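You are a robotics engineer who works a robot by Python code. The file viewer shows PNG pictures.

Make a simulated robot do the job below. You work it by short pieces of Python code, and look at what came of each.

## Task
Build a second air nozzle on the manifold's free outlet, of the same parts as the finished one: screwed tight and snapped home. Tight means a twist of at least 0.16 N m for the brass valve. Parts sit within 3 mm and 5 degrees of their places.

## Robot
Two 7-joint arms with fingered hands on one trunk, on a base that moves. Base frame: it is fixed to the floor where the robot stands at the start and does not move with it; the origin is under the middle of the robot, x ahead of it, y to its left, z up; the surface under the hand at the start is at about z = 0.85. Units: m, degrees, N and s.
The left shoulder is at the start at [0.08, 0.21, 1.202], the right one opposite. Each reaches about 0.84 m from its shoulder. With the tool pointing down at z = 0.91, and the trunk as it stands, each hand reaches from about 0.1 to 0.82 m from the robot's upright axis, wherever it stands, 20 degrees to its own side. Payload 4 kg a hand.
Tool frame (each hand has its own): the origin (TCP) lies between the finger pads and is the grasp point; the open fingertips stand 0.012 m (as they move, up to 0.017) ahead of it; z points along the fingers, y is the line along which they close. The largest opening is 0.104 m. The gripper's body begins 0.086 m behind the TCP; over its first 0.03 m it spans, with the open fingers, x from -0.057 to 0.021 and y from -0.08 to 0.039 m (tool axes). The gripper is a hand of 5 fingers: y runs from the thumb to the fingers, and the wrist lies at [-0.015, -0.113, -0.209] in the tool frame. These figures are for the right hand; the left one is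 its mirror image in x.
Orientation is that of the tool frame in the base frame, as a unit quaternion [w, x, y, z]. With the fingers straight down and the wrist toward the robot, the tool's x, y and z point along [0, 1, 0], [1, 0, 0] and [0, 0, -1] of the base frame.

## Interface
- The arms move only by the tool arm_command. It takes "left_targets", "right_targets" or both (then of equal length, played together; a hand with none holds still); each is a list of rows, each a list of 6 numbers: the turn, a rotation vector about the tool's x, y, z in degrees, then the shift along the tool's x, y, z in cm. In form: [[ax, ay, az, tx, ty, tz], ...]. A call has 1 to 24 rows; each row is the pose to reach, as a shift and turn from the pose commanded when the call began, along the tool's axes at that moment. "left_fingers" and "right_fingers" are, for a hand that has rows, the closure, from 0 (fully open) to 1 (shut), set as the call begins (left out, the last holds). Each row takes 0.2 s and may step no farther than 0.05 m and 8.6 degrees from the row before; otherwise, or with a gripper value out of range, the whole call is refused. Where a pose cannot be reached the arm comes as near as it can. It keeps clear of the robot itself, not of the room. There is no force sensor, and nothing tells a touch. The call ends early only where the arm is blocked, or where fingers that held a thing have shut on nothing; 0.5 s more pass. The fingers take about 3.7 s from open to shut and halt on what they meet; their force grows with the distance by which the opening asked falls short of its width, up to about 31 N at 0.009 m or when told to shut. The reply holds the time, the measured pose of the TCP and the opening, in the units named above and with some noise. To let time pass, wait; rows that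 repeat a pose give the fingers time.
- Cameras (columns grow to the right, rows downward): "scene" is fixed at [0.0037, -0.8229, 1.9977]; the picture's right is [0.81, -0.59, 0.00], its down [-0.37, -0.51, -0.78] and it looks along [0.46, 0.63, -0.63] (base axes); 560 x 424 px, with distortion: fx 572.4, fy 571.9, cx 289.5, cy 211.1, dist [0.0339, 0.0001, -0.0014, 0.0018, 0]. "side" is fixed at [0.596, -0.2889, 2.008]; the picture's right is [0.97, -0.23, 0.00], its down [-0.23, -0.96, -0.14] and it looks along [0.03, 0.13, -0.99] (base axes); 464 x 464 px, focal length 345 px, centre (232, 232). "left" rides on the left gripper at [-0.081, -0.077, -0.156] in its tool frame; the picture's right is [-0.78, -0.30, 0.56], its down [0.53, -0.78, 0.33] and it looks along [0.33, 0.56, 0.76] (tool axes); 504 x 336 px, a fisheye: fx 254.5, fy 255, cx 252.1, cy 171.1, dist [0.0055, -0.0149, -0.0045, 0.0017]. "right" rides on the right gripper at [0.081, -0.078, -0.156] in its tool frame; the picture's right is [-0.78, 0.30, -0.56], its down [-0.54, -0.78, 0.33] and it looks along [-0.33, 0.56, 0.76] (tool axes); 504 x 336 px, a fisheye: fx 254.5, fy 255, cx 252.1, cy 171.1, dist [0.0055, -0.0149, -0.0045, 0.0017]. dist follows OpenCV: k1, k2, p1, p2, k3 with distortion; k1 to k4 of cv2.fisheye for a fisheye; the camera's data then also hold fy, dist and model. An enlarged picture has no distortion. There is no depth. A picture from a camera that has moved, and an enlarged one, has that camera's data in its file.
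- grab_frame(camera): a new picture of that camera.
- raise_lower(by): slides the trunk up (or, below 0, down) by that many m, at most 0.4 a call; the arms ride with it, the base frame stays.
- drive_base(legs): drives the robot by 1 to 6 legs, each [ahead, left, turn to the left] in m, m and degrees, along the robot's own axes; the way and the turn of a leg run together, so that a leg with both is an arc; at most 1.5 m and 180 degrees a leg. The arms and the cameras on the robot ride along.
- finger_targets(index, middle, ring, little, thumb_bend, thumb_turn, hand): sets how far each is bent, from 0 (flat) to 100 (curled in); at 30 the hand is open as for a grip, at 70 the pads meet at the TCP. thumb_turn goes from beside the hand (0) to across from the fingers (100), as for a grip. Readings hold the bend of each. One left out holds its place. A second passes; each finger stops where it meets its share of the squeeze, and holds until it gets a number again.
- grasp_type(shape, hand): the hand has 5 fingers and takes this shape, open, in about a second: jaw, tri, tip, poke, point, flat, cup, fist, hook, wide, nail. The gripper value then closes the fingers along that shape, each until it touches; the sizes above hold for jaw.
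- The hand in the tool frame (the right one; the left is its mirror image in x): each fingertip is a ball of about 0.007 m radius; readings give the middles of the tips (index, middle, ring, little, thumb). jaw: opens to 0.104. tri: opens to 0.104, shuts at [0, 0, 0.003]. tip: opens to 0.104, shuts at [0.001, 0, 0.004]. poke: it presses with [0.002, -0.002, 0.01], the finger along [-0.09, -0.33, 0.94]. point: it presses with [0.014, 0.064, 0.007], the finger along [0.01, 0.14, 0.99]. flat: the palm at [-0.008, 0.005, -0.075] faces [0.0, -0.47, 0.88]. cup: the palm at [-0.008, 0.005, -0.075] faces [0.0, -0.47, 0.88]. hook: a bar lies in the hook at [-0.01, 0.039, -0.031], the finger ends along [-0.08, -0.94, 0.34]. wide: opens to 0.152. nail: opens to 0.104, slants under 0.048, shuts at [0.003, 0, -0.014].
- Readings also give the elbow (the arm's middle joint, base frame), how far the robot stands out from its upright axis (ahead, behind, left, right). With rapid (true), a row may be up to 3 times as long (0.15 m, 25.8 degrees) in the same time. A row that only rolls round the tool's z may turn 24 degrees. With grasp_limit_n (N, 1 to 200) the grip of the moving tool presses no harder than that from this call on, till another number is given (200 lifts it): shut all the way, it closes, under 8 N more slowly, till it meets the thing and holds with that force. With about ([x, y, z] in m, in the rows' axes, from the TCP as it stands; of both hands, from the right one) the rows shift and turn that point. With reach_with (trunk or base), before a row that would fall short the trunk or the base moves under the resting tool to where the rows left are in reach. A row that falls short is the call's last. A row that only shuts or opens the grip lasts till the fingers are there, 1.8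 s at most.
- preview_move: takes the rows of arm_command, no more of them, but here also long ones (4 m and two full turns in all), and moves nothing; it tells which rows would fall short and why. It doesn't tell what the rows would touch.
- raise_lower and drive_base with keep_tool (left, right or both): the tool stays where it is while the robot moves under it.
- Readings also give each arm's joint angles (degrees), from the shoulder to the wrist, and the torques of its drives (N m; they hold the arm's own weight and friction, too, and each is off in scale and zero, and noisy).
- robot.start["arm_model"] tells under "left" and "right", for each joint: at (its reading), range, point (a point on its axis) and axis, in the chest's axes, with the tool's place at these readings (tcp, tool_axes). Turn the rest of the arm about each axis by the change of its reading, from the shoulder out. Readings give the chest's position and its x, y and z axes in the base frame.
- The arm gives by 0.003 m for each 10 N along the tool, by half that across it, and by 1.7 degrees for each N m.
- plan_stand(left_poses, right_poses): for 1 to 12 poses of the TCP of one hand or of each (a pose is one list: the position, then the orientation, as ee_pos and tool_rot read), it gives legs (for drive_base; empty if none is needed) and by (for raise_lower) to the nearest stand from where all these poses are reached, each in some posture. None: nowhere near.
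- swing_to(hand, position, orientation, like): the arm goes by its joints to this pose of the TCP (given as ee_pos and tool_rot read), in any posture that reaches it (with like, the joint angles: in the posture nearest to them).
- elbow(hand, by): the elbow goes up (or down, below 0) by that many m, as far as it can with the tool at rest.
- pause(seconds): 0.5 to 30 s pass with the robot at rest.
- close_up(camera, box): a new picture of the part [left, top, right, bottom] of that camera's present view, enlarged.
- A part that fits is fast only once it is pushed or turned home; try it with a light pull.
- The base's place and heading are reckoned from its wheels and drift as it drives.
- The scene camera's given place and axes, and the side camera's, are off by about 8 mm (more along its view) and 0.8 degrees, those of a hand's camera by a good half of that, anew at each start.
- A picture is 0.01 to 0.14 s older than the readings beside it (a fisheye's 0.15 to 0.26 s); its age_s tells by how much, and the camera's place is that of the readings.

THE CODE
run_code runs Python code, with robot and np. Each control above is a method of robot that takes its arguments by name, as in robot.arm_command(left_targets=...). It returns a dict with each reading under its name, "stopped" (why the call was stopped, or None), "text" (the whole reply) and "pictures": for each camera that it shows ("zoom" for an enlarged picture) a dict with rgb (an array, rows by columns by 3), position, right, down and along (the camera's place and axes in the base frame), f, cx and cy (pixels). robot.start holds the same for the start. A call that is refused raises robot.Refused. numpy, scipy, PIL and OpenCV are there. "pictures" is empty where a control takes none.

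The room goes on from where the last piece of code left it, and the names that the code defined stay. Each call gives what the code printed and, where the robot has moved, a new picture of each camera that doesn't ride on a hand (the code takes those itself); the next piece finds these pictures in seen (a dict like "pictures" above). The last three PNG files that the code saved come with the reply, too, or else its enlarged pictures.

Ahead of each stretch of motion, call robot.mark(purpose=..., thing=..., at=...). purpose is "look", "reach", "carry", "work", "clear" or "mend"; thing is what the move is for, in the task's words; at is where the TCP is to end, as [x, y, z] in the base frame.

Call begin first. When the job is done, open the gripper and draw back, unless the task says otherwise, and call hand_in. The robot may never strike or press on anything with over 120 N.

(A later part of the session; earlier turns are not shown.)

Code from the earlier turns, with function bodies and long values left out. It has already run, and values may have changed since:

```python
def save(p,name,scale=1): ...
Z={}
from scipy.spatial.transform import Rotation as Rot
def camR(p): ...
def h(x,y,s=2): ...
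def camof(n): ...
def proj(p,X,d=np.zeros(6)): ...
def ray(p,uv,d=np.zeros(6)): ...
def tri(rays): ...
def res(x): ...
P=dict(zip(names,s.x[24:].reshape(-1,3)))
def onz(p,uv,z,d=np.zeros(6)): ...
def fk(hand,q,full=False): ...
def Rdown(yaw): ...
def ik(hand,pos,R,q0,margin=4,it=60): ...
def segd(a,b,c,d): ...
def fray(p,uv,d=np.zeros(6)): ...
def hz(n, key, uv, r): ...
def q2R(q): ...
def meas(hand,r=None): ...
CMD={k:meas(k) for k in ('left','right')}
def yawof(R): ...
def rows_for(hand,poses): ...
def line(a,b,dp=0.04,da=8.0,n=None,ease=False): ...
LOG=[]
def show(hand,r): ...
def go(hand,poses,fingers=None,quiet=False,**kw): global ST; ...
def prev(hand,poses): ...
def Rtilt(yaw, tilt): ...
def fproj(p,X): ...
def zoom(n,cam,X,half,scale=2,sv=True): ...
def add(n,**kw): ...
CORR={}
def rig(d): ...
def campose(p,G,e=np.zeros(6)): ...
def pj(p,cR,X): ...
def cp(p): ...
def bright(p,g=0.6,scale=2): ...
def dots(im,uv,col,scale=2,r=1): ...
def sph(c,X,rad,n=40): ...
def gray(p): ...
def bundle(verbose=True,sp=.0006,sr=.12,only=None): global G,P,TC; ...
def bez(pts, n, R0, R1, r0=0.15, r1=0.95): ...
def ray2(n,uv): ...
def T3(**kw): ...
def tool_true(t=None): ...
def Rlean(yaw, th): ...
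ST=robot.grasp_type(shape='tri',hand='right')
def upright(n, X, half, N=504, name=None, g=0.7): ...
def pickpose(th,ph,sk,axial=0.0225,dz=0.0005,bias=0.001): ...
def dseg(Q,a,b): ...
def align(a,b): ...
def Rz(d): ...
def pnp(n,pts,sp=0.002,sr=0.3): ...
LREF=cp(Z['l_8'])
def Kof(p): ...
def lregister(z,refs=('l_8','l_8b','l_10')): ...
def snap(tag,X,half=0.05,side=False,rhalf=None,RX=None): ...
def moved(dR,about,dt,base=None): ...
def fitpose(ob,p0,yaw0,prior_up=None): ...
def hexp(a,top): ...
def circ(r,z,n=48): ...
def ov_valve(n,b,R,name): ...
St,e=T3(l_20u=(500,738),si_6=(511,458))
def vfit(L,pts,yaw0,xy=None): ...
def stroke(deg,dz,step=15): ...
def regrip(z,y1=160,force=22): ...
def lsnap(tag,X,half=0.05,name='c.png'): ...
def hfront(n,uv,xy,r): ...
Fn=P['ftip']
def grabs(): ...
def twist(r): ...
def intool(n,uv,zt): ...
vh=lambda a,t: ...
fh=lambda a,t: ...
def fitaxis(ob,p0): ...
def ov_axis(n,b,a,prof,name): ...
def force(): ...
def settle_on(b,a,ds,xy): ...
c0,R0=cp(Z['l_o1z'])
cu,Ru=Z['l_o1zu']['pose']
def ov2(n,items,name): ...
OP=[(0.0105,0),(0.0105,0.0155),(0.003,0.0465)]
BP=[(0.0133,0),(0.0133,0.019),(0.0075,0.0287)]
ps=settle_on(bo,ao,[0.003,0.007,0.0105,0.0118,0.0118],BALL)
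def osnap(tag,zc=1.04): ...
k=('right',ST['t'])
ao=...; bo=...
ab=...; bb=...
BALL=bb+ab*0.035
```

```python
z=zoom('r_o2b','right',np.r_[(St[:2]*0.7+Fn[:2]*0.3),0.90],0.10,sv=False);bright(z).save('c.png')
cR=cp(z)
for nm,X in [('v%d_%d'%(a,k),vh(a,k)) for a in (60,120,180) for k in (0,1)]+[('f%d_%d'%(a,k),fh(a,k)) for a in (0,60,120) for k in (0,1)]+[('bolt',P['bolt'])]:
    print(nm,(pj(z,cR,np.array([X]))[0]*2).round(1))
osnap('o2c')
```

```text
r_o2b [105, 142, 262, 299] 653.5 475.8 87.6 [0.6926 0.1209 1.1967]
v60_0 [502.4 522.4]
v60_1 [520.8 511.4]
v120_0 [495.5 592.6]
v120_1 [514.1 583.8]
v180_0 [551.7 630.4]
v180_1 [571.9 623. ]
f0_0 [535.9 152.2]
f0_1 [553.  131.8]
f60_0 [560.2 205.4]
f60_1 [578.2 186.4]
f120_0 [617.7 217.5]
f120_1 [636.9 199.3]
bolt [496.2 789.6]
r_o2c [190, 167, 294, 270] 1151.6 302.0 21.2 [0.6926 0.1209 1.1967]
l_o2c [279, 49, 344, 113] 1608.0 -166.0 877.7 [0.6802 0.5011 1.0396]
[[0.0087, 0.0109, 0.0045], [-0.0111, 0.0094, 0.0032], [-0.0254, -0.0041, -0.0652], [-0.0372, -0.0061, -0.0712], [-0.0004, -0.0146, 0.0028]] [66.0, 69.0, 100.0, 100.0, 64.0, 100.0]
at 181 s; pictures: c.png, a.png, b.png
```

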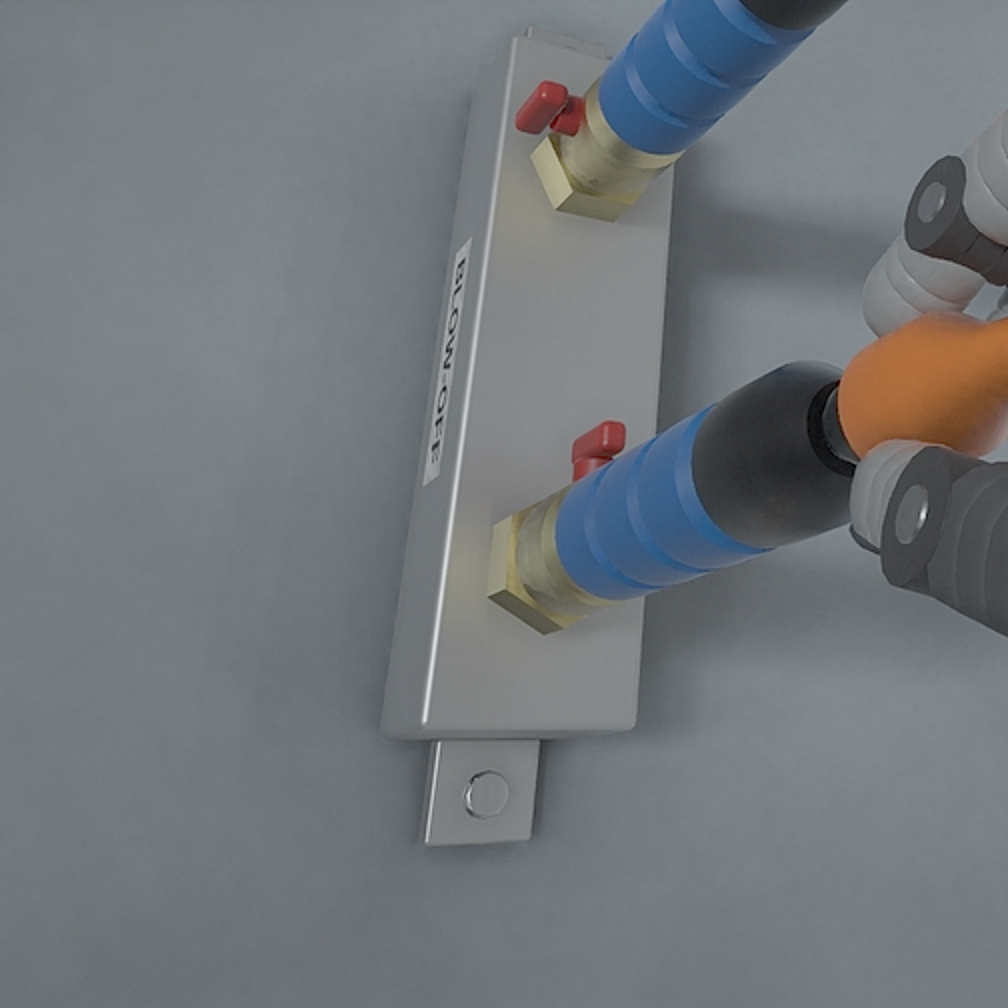

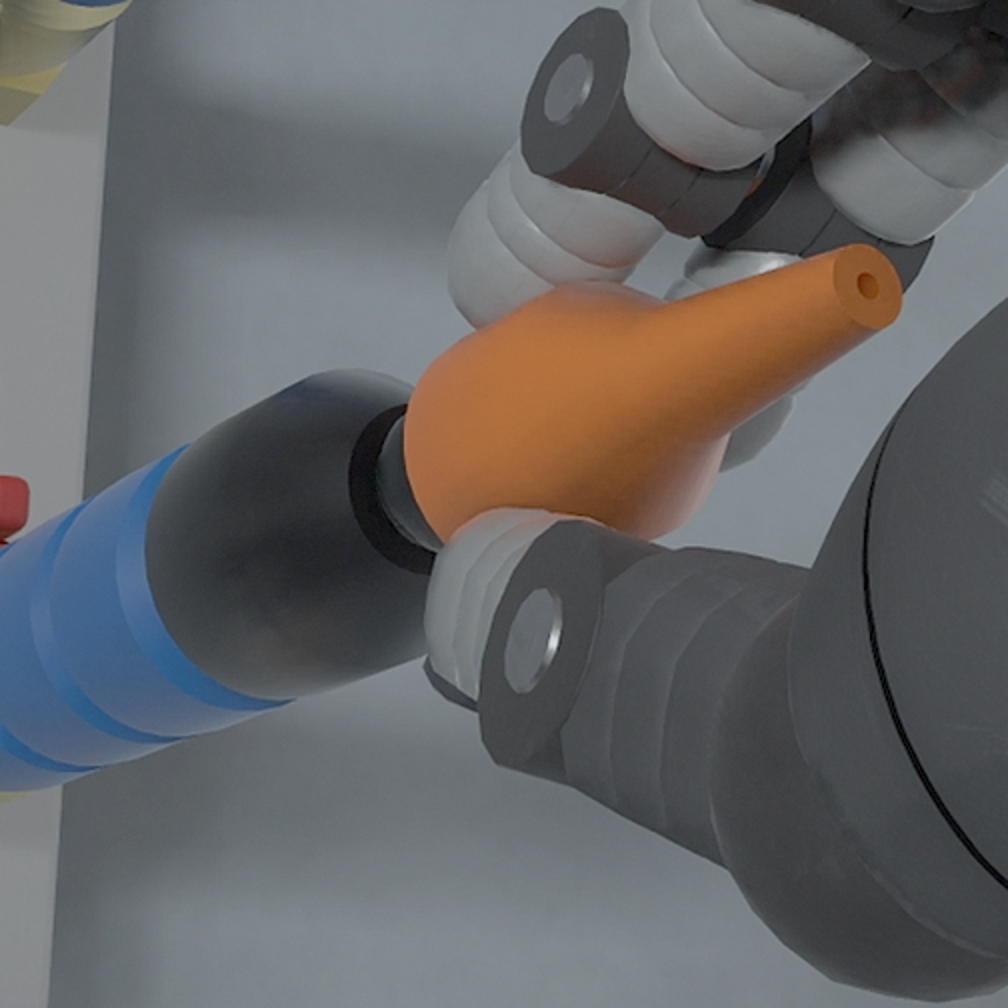

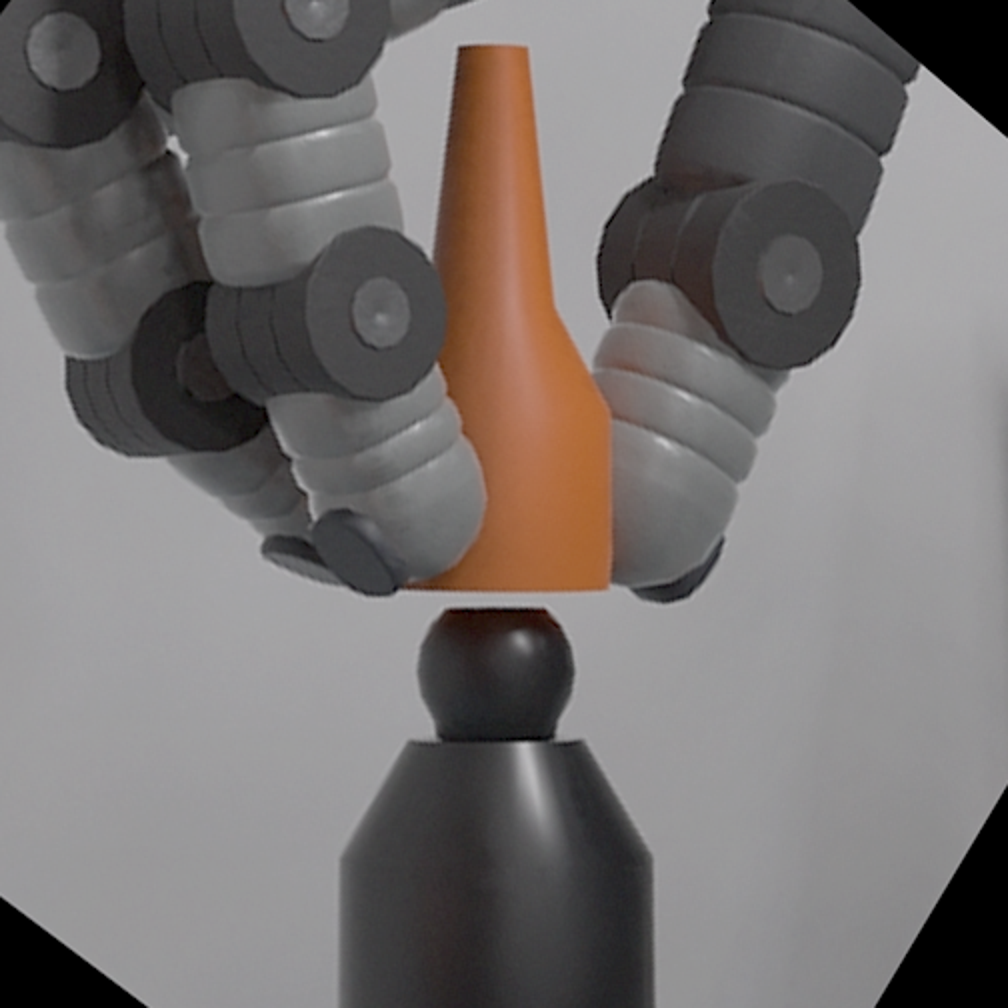

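```python
pnp('r_o2b',[(vh(60,0),(494,526)),(vh(60,1),(513,515)),(vh(120,0),(487,596)),(vh(120,1),(506,587)),(vh(180,0),(545,634)),(vh(180,1),(565,627)),(fh(0,0),(530,155)),(fh(0,1),(549,136)),(fh(60,0),(556,209)),(fh(60,1),(573,190)),(fh(120,0),(614,222)),(fh(120,1),(633,204)),(P['bolt'],(488,794))])
bo,ao=fitaxis([('l_o2u','pt',0.0465,[(493,45)]),('l_o2u','sil',0.0105,[(611,420),(610,580)]),('l_o2u','rim',(0.0105,0),[(610,589),(500,590),(410,589)]),
 ('r_o2','pt',0.0465,[(867,286)]),('r_o2','rim',(0.0105,0),[(404,440),(412,490),(420,376),(438,537)]),('r_o2','sil',0.0105,[(490,323),(540,294)])],np.r_[St[:2],1.033])
bb,ab=fitaxis([('l_o2u','pt',0.0287,[(496,741)]),('l_o2u','pt',0.040,[(496,608)]),('l_o2u','sil',0.0133,[(340,870),(339,1000),(653,870),(654,1000)]),
 ('r_o2','rim',(0.0075,0.0287),[(349,475),(361,432),(358,520),(395,562),(385,409)]),('r_o2','rim',(0.0133,0),[(145,545),(157,490),(163,622),(215,680)])],np.r_[St[:2],0.992])
BALL=bb+ab*0.035;print(BALL,(bo-BALL)*1000)
ov2('r_o2',[(bo,ao,OP,'lime'),(bb,ab,BP,'red')],'a.png')
```

```text
pnp [-0.24 -1.47  2.52] [ 0.11 -0.05  0.24] rms 0.46
base [0.8091 0.1265 1.0326] off mm [ 1.54 -1.08] tilt [-0.63  0.23] rms 0.99
base [0.8081 0.1273 0.9909] off mm [ 0.62 -0.31] tilt [ 0.18 -0.31] rms 0.58
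[0.8082 0.1271 1.0259] [ 0.8111 -0.5795  6.7518]
at 181 s; pictures: a.png
```

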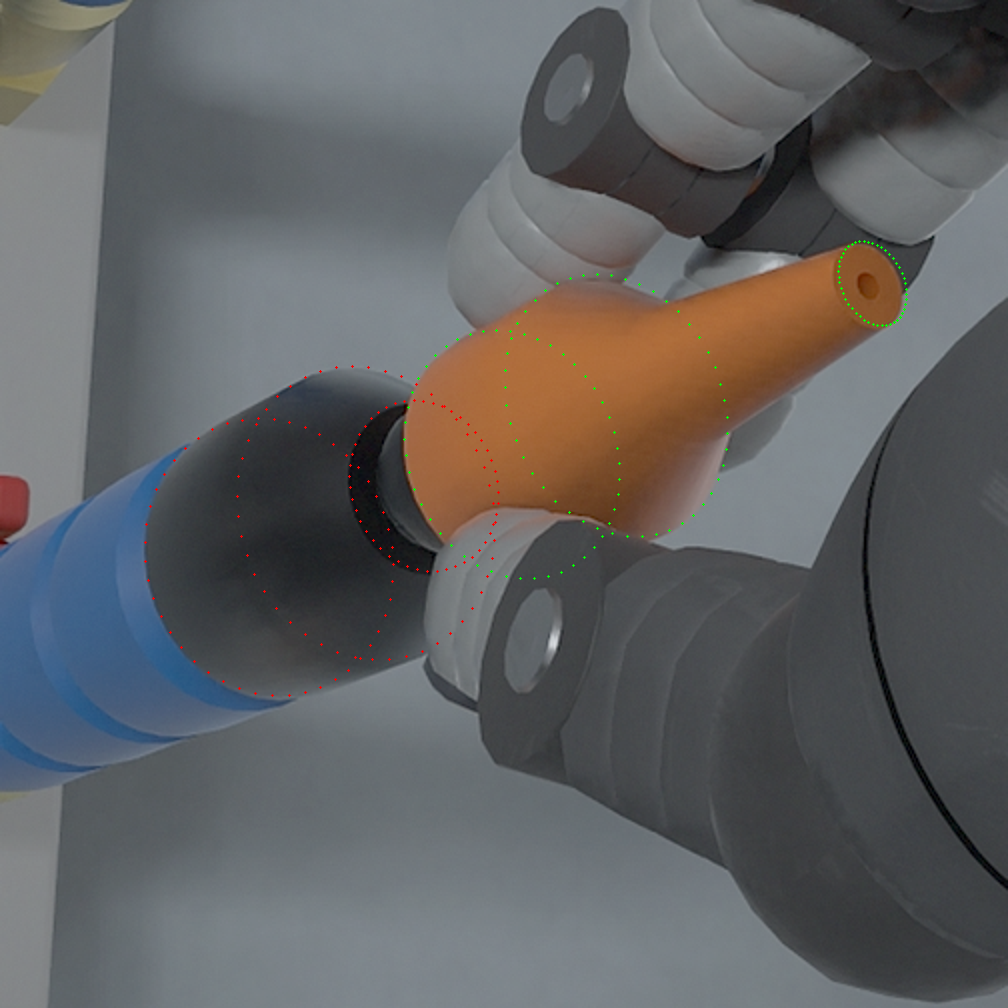

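```python
pc,Rc=CMD['right']
robot.mark(purpose="work",thing="pointed orange tip",at=[float(pc[0]-0.0007),float(pc[1]+0.0005),float(pc[2]-0.017)])
tgt=bo+0.85*(BALL-bo)
ps=settle_on(bo,ao,[0.0008,0.002,0.004,0.0065,0.009,0.011,0.011],tgt)
r=go('right',ps);force()
osnap('o3',1.035)
```

```text
t=182.9 right pos [0.8085 0.1282 1.0361] err_mm [0.6 0.4 2.9] rot_err [ 0.26 -0.66 -0.07] yaw 44.9 open 0.0085 stopped None
   q [46.5, 95.8, -86.1, 109.5, 83.0, -53.2, 23.2] tau [-1.4, 7.71, 2.67, 0.35, -0.02, 0.17, -0.15] chest z 1.2027
force by hand [-0.1  1.1 -8.6]
r_o3 [192, 168, 296, 273] 1136.8 292.0 13.9 [0.6934 0.1211 1.1902]
l_o3 [281, 52, 346, 116] 1621.3 -182.4 861.5 [0.6798 0.5009 1.0396]
[[0.0087, 0.0109, 0.0045], [-0.0111, 0.0094, 0.0032], [-0.0254, -0.0041, -0.0652], [-0.0372, -0.0061, -0.0712], [-0.0004, -0.0146, 0.0028]] [66.0, 69.0, 100.0, 100.0, 64.0, 100.0]
at 183 s; pictures: scene, side, a.png, b.png
```

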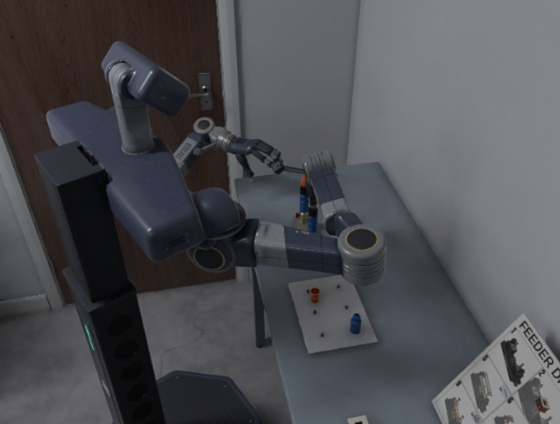

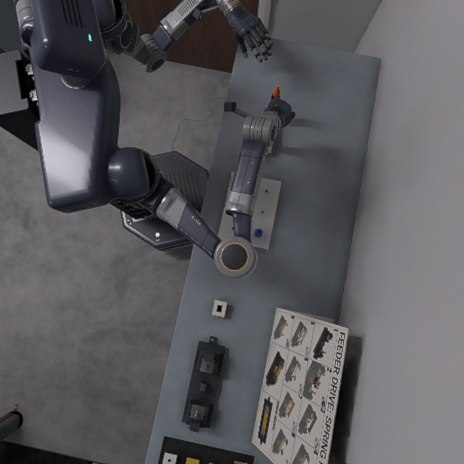

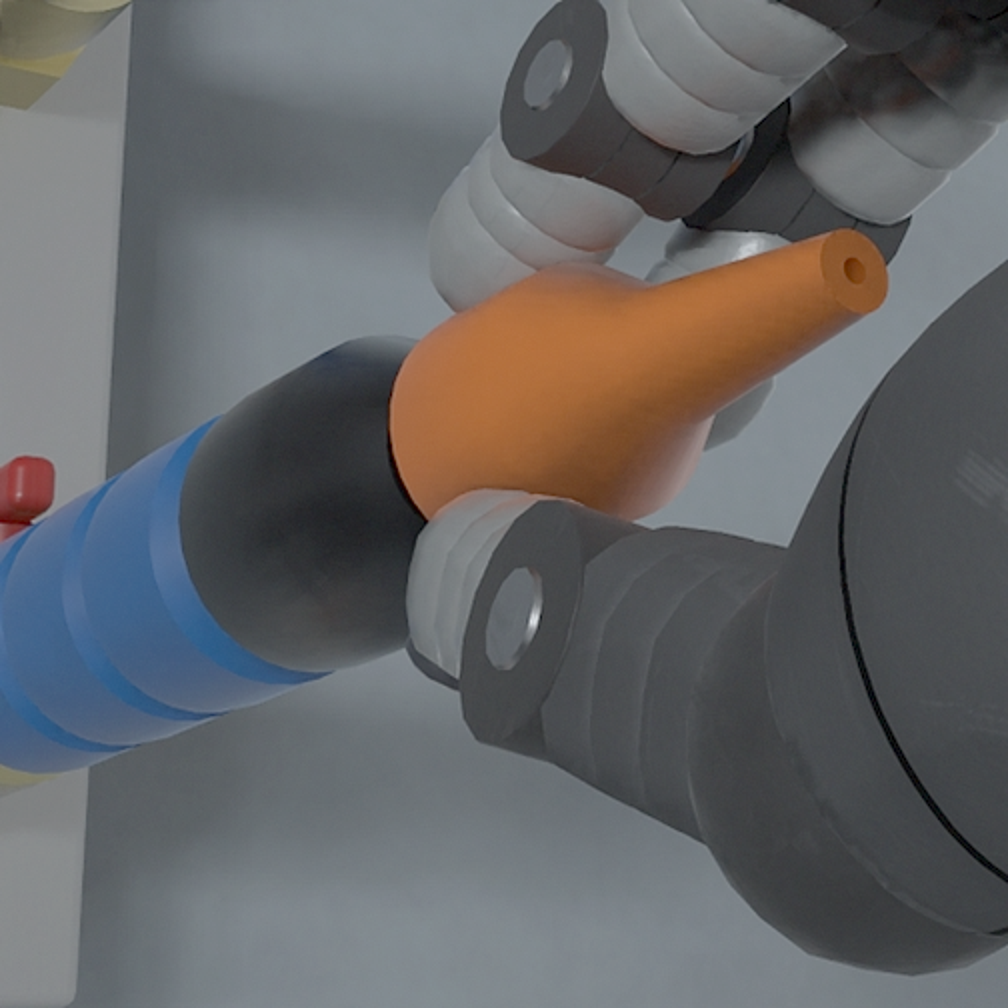

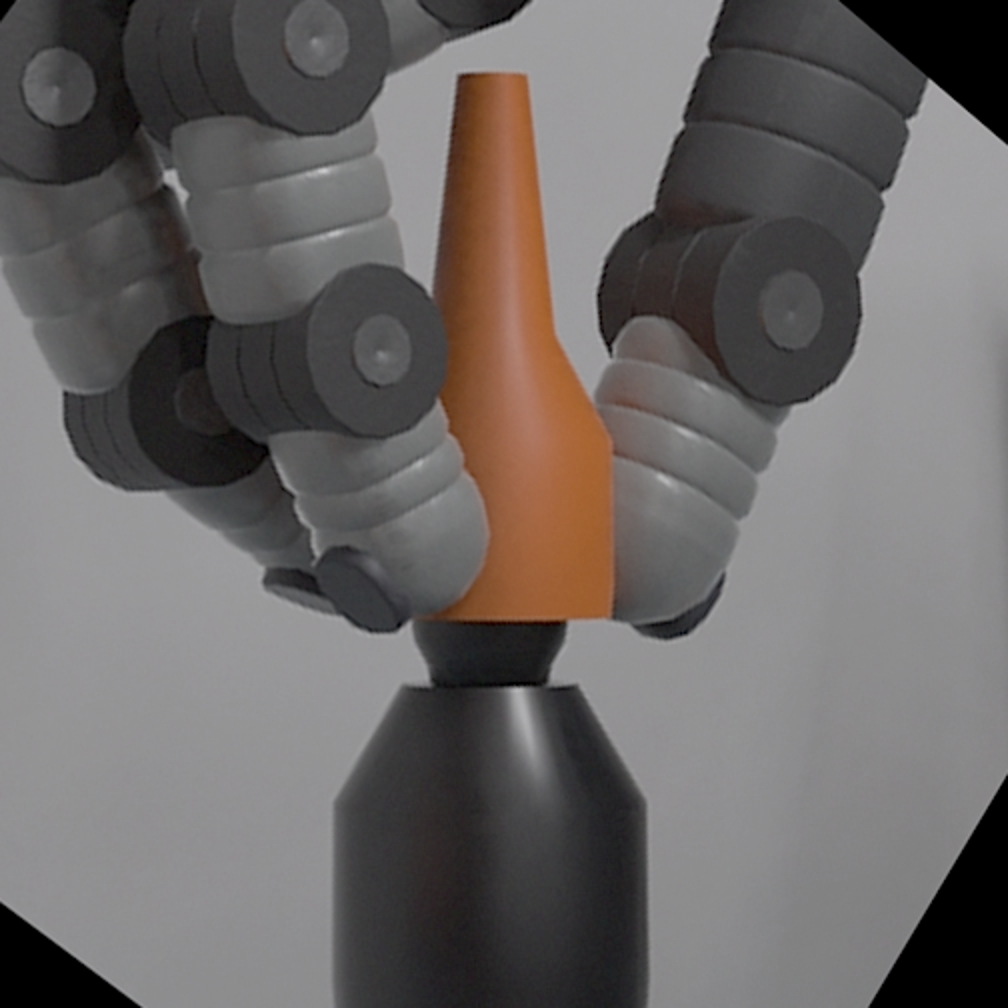

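```python
pc,Rc=CMD['right']
r=go('right',[(pc-[0,0,d],Rc) for d in (0.0015,0.003,0.0045,0.006,0.006)]);force()
osnap('o4',1.035)
```

```text
t=184.1 right pos [0.807  0.1276 1.0312] err_mm [-0.9 -0.2  4. ] rot_err [ 0.03 -0.31 -0.06] yaw 44.9 open 0.0084 stopped None
   q [46.3, 95.2, -86.7, 109.5, 82.3, -53.0, 23.4] tau [-0.5, 7.51, 1.95, 0.55, -0.12, -0.11, -0.22] chest z 1.2026
force by hand [-0.3 -0.4 -9.4]
r_o4 [195, 167, 301, 273] 1127.6 271.9 18.7 [0.6937 0.1223 1.186 ]
l_o4 [281, 52, 346, 116] 1621.3 -182.4 861.5 [0.6798 0.5011 1.0397]
[[0.0088, 0.0104, 0.0038], [-0.01, 0.0101, 0.002], [-0.0254, -0.0041, -0.0652], [-0.0372, -0.0061, -0.0712], [-0.0026, -0.0154, 0.003]] [66.0, 69.0, 100.0, 100.0, 64.0, 100.0]
at 184 s; pictures: scene, side, a.png, b.png
```

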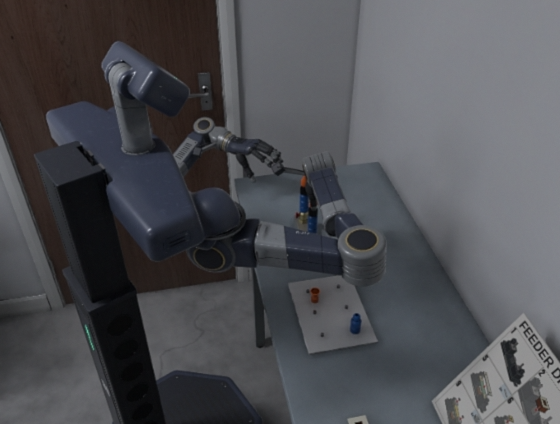

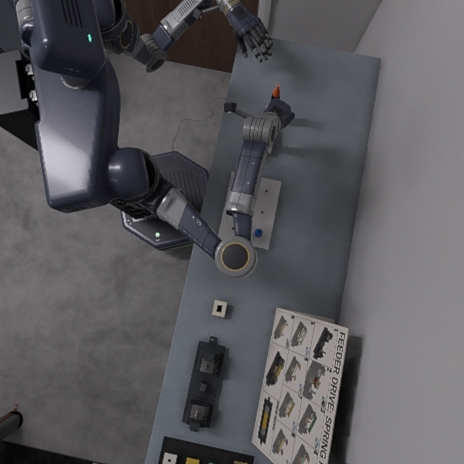

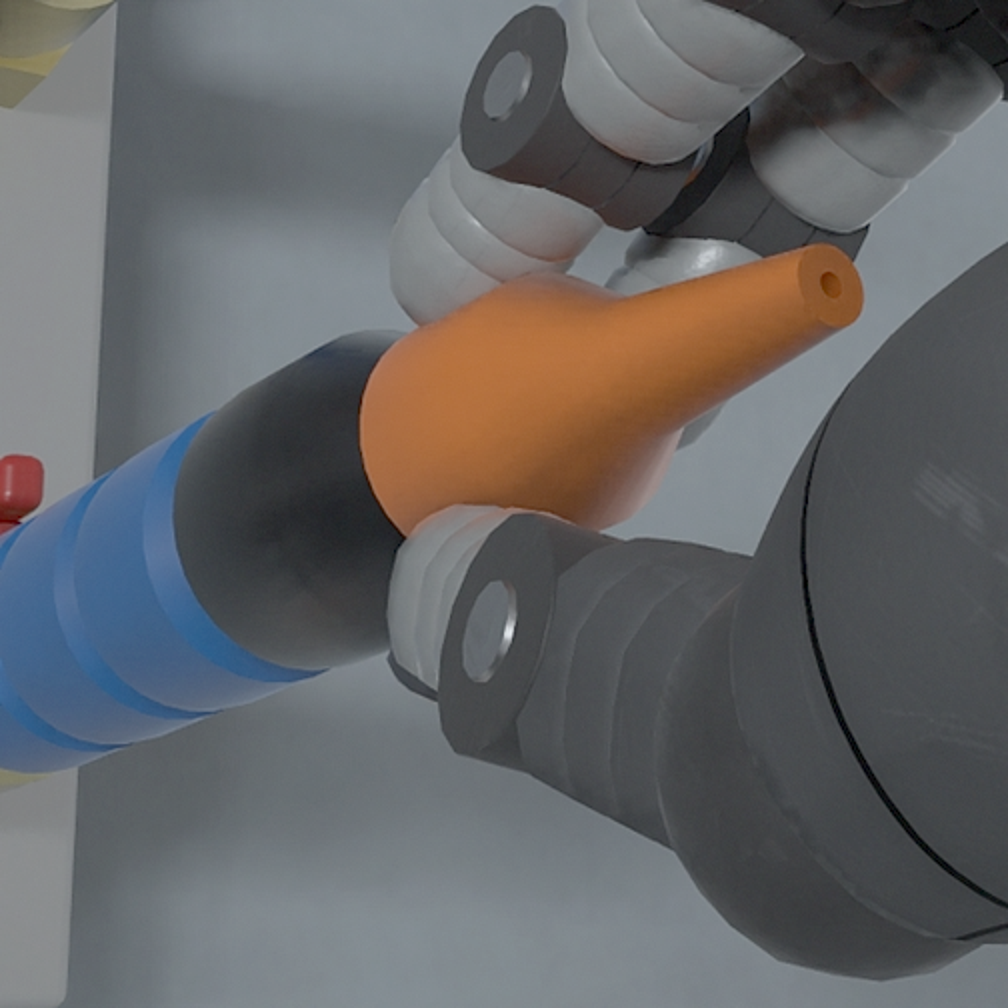

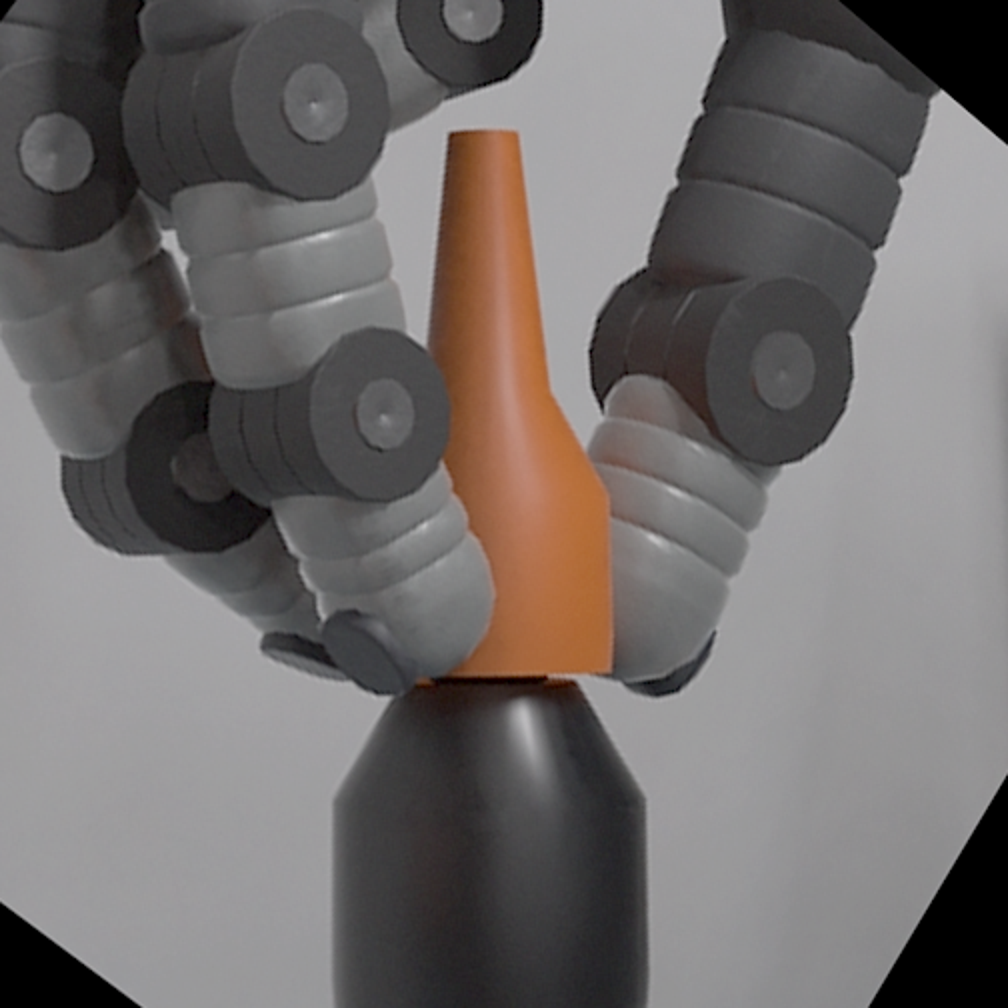

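```python
pc,Rc=CMD['right'];PP=pc.copy()
robot.mark(purpose="work",thing="pointed orange tip",at=[float(pc[0]),float(pc[1]),float(pc[2]+0.008)])
r=go('right',[(pc+[0,0,d],Rc) for d in (0.002,0.0045,0.0065,0.008,0.008)]);force()
osnap('o5',1.035)
```

```text
t=185.5 right pos [0.8093 0.1282 1.0342] err_mm [ 1.4  0.4 -1. ] rot_err [-0.2   0.02  0.1 ] yaw 45.0 open 0.008 stopped None
   q [46.2, 96.3, -86.5, 109.1, 83.8, -53.1, 23.1] tau [-1.1, 8.67, 5.89, -0.22, -0.24, 1.05, -0.1] chest z 1.2018
force by hand [-0.1  0.5 -0.4]
r_o5 [193, 167, 299, 273] 1127.6 281.7 18.4 [0.6951 0.1222 1.1888]
l_o5 [281, 52, 346, 116] 1621.3 -182.4 861.5 [0.6802 0.501  1.0397]
[[0.0097, 0.0095, 0.0036], [-0.0075, 0.0104, 0.0042], [-0.0254, -0.0041, -0.0652], [-0.0372, -0.0061, -0.0712], [0.0004, -0.0155, 0.0036]] [66.0, 67.0, 100.0, 100.0, 64.0, 100.0]
at 186 s; pictures: scene, side, a.png, b.png
```

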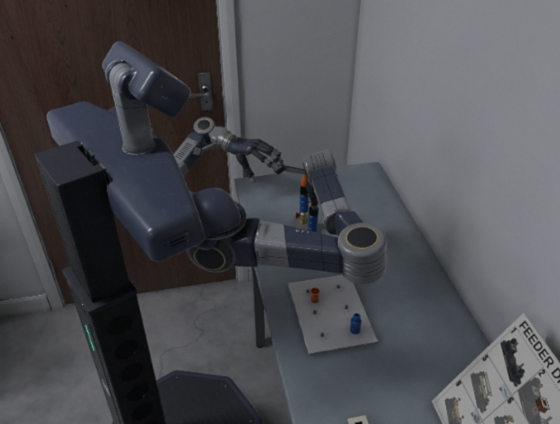

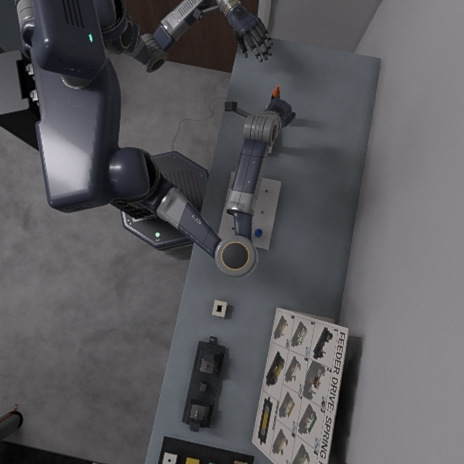

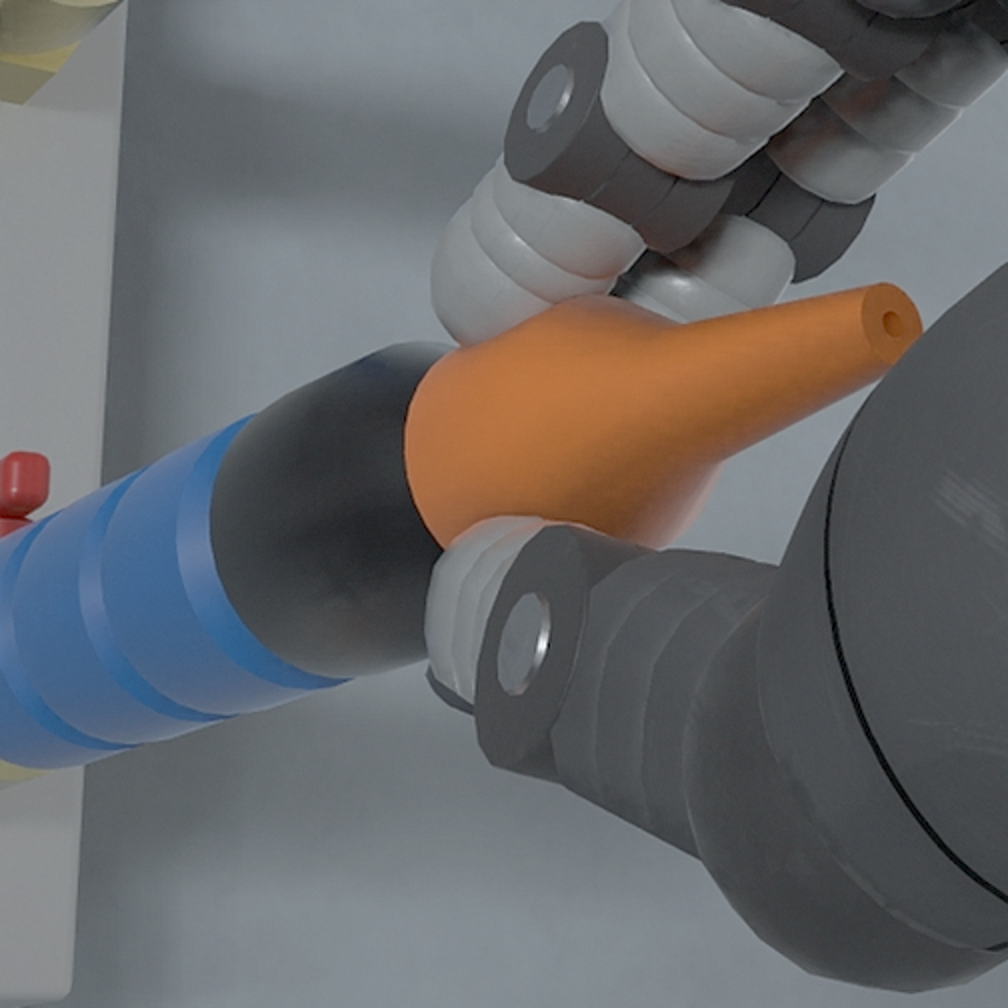

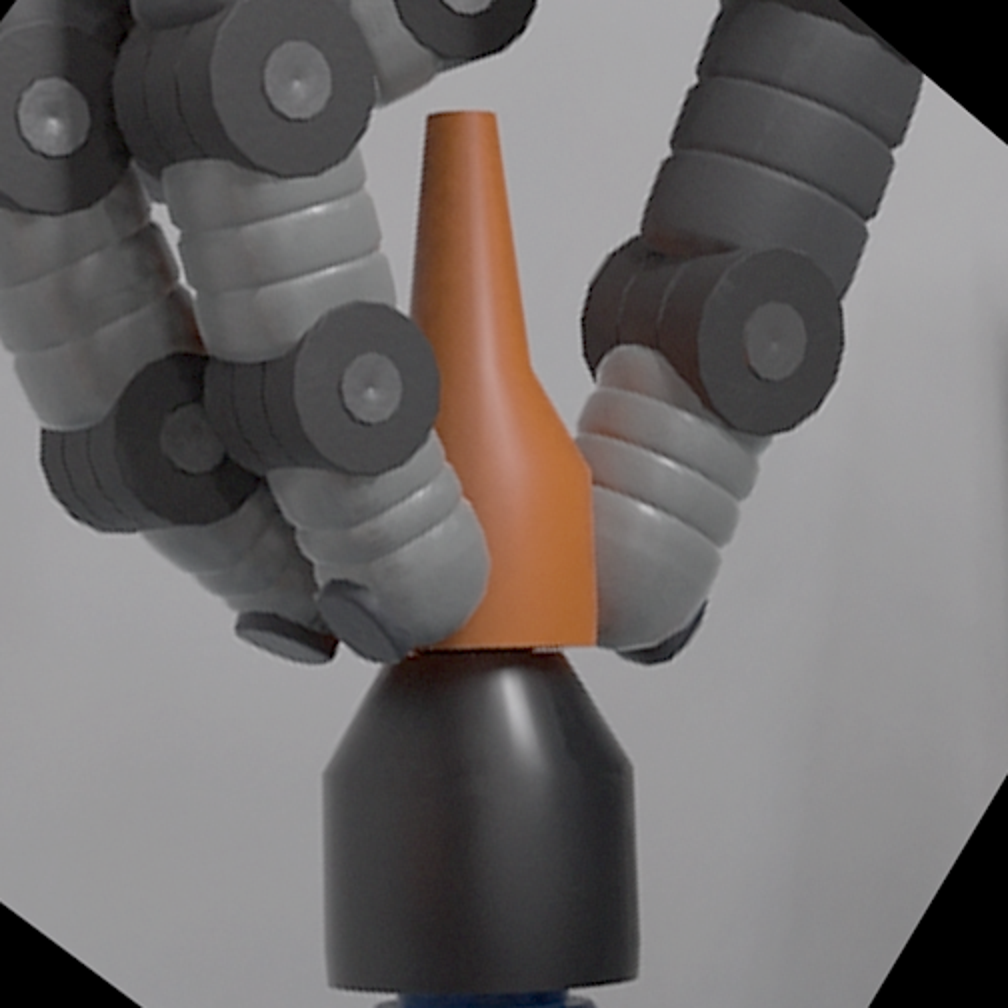

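```python
lsnap('o5w',np.r_[St[:2]+[0.02,0.04],0.98],0.11,'a.png')
lsnap('o5m',np.r_[St[:2],0.955],0.055,'b.png')
lsnap('o5t',np.r_[St[:2],1.005],0.045,'c.png')
```

```text
l_o5w [235, 45, 402, 212] 616.4 44.9 387.7 [0.6802 0.501  1.0397]
 left reg [-0.02  0.42] 27 [0.07 0.04]
l_o5m [305, 89, 382, 165] 1354.1 -285.7 517.4 [0.6802 0.501  1.0397]
 left reg [0.69 7.95] 4 [0.35 6.03]
l_o5t [293, 68, 357, 132] 1671.3 -273.3 763.1 [0.6802 0.501  1.0397]
 left reg: none
at 186 s; pictures: a.png, b.png, c.png
```

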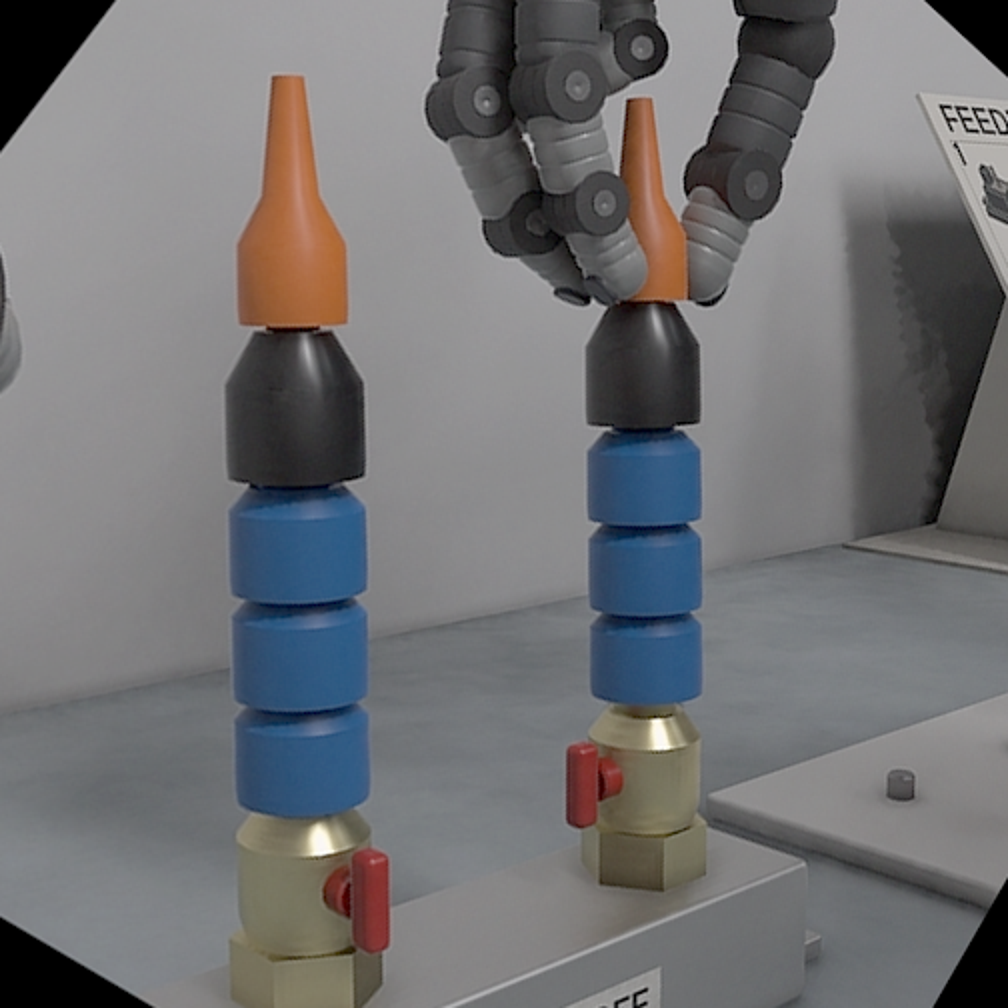

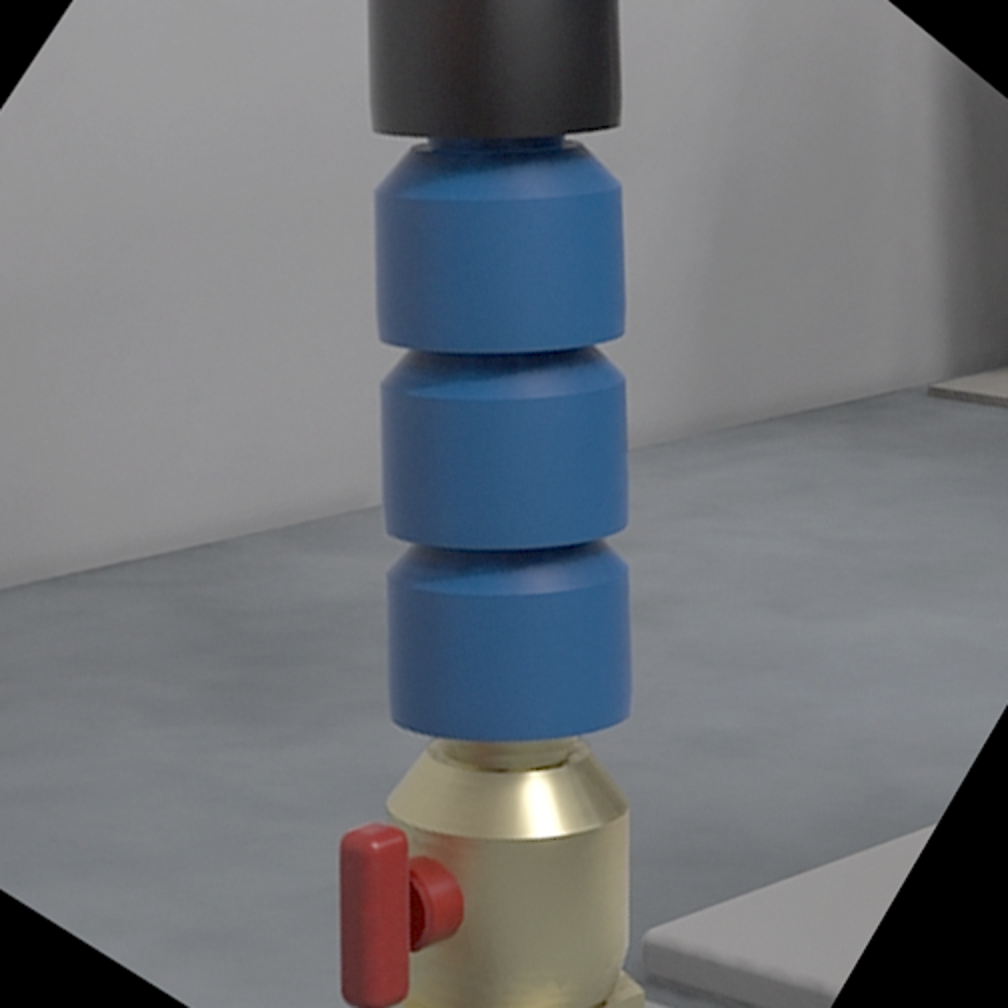

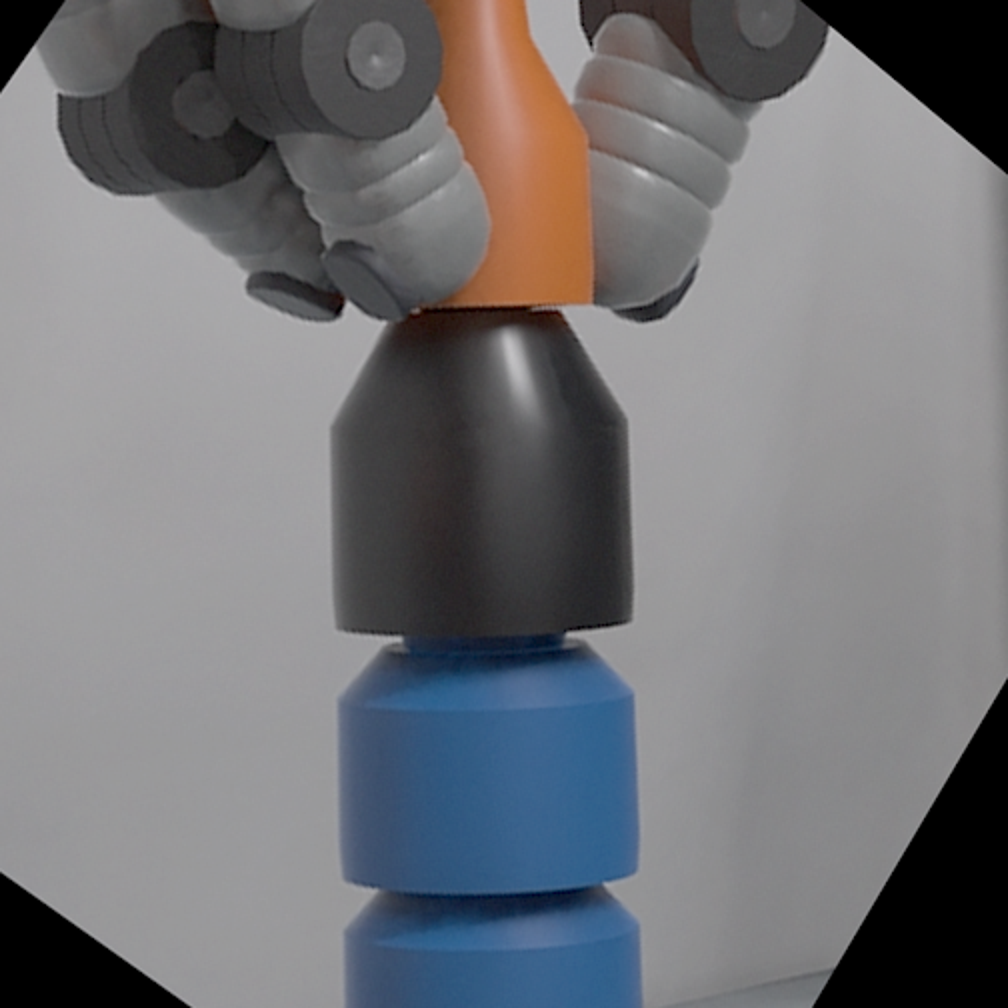

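```python
z=zoom('r_o5b','right',np.r_[(St[:2]*0.7+Fn[:2]*0.3),0.90],0.10,sv=False);bright(z).save('c.png')
cR=cp(z)
for nm,X in [('v%d_%d'%(a,k),vh(a,k)) for a in (60,120,180) for k in (0,1)]+[('f%d_%d'%(a,k),fh(a,k)) for a in (0,60,120) for k in (0,1)]+[('bolt',P['bolt'])]:
    print(nm,(pj(z,cR,np.array([X]))[0]*2).round(1))
osnap('o5c',1.035)
for hand,(p,R),r in LOG[-24:]:
    if hand=='right':
        print(r['t'],np.round(p,4),'err',((np.array(r['right_ee_pos'])-p)*1000).round(1) if 'right_ee_pos' in r else list(r.keys()),r['right_joint torques'])
```

```text
r_o5b [107, 140, 268, 301] 640.7 459.9 90.5 [0.6951 0.1222 1.1888]
v60_0 [500.  528.7]
v60_1 [518.5 518.2]
v120_0 [493.2 599.9]
v120_1 [511.9 591.7]
v180_0 [549.8 637.9]
v180_1 [570.2 631.2]
f0_0 [532.3 154.7]
f0_1 [549.6 134.1]
f60_0 [556.9 208.2]
f60_1 [575.  189.1]
f120_0 [614.6 220.3]
f120_1 [633.9 202.1]
bolt [494.4 797.5]
r_o5c [193, 167, 299, 273] 1127.6 281.7 18.4 [0.6951 0.1222 1.1888]
l_o5c [281, 52, 346, 116] 1621.3 -182.4 861.5 [0.6802 0.501  1.0397]
[[0.0097, 0.0095, 0.0036], [-0.0075, 0.0104, 0.0042], [-0.0254, -0.0041, -0.0652], [-0.0372, -0.0061, -0.0712], [0.0004, -0.0155, 0.0036]] [66.0, 67.0, 100.0, 100.0, 64.0, 100.0]
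128.3 [0.8071 0.1279 0.9135] err [ 0.   0.  -0.7] [-0.75, 9.76, 5.03, 1.48, -0.61, -0.08, -0.15]
130.8 [0.8079 0.1284 0.9135] err [-3.2 -2.8 -1.5] [-1.91, 12.73, 7.22, -0.32, -2.88, 1.97, 0.49]
132.5 [0.8079 0.1284 0.9135] err [ 0.5 -0.1 -0.6] [-0.66, 11.11, 4.74, 1.41, -0.69, -0.38, -0.1]
137.6 [ 0.7431 -0.1005  0.9105] err [ 0.1 -0.3  1.1] [-0.78, 8.72, 5.23, 2.26, 0.39, 0.81, -0.08]
139.5 [ 0.7434 -0.0991  0.9105] err [-0.6 -0.1  0.8] [-0.87, 8.28, 5.54, 2.49, 0.44, 0.86, -0.04]
143.7 [0.8071 0.1279 1.0073] err [ 1.7  0.  -0.5] [-0.4, 9.2, 5.74, 0.12, -0.19, 1.04, -0.1]
146.2 [0.805  0.1267 0.9852] err [ 0.6  1.3 -0.1] [-0.02, 8.77, 4.83, 0.84, -0.12, 0.53, -0.06]
147.6 [0.8065 0.1277 0.9752] err [ 0.5 -0.5  5.1] [-1.06, 7.59, 1.31, 1.07, 0.25, -0.46, -0.2]
148.7 [0.8065 0.1277 0.9837] err [ 0.2  0.8 -2.6] [0.9, 9.82, 6.03, 0.09, -0.44, 0.72, -0.15]
150.0 [0.8065 0.1277 0.9817] err [-0.2 -1.6 -1.2] [-0.85, 9.03, 5.76, 0.42, -0.22, 0.96, -0.11]
155.4 [ 0.6749 -0.1261  0.8738] err [ 0.6 -1.6 -1. ] [-1.02, 8.92, 5.03, 2.57, 0.87, 0.21, -0.03]
157.7 [ 0.6772 -0.1257  0.8738] err [-0.3 -0.3  0. ] [-1.01, 8.67, 4.71, 2.91, 0.8, 0.18, -0.11]
162.3 [0.8071 0.1279 1.034 ] err [ 0.3  0.4 -1.6] [-0.93, 9.06, 5.71, -0.61, -0.27, 0.93, -0.06]
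164.0 [0.8087 0.1271 1.0125] err [ 0.9 -1.1  0.2] [-1.11, 9.05, 5.78, -0.1, -0.32, 0.97, -0.04]
165.5 [0.8087 0.1271 1.    ] err [1.2 1.  5.5] [-1.53, 6.9, 0.62, -0.36, -0.41, -0.1, -0.22]
166.6 [0.8081 0.1271 1.0092] err [ 1.8  0.6 -2.4] [0.01, 9.98, 7.33, 0.31, -0.27, 1.18, -0.06]
167.9 [0.8081 0.1271 1.0067] err [ 0.   0.3 -0.4] [-0.46, 8.84, 5.5, 0.15, -0.25, 0.99, -0.08]
172.9 [ 0.6347 -0.0975  0.8722] err [ 0.5 -0.7 -1. ] [-0.49, 7.97, 4.27, 2.96, 0.7, 0.01, -0.03]
175.2 [ 0.6342 -0.0978  0.8692] err [-2.  -0.7  1.7] [-1.79, 7.92, 3.75, 2.05, 0.39, 0.52, -0.2]
180.3 [0.8071 0.1279 1.056 ] err [ 0.1 -0.9  1. ] [-0.74, 9.34, 5.78, -0.67, -0.24, 0.94, -0.08]
181.4 [0.8085 0.1273 1.0442] err [0.4 0.7 0.5] [-0.44, 8.82, 5.58, -0.02, -0.32, 1.13, -0.1]
182.9 [0.8079 0.1278 1.0332] err [0.6 0.4 2.9] [-1.4, 7.71, 2.67, 0.35, -0.02, 0.17, -0.15]
184.1 [0.8079 0.1278 1.0272] err [-0.9 -0.2  4. ] [-0.5, 7.51, 1.95, 0.55, -0.12, -0.11, -0.22]
185.5 [0.8079 0.1278 1.0352] err [ 1.4  0.4 -1. ] [-1.1, 8.67, 5.89, -0.22, -0.24, 1.05, -0.1]
at 186 s; pictures: c.png, a.png, b.png
```

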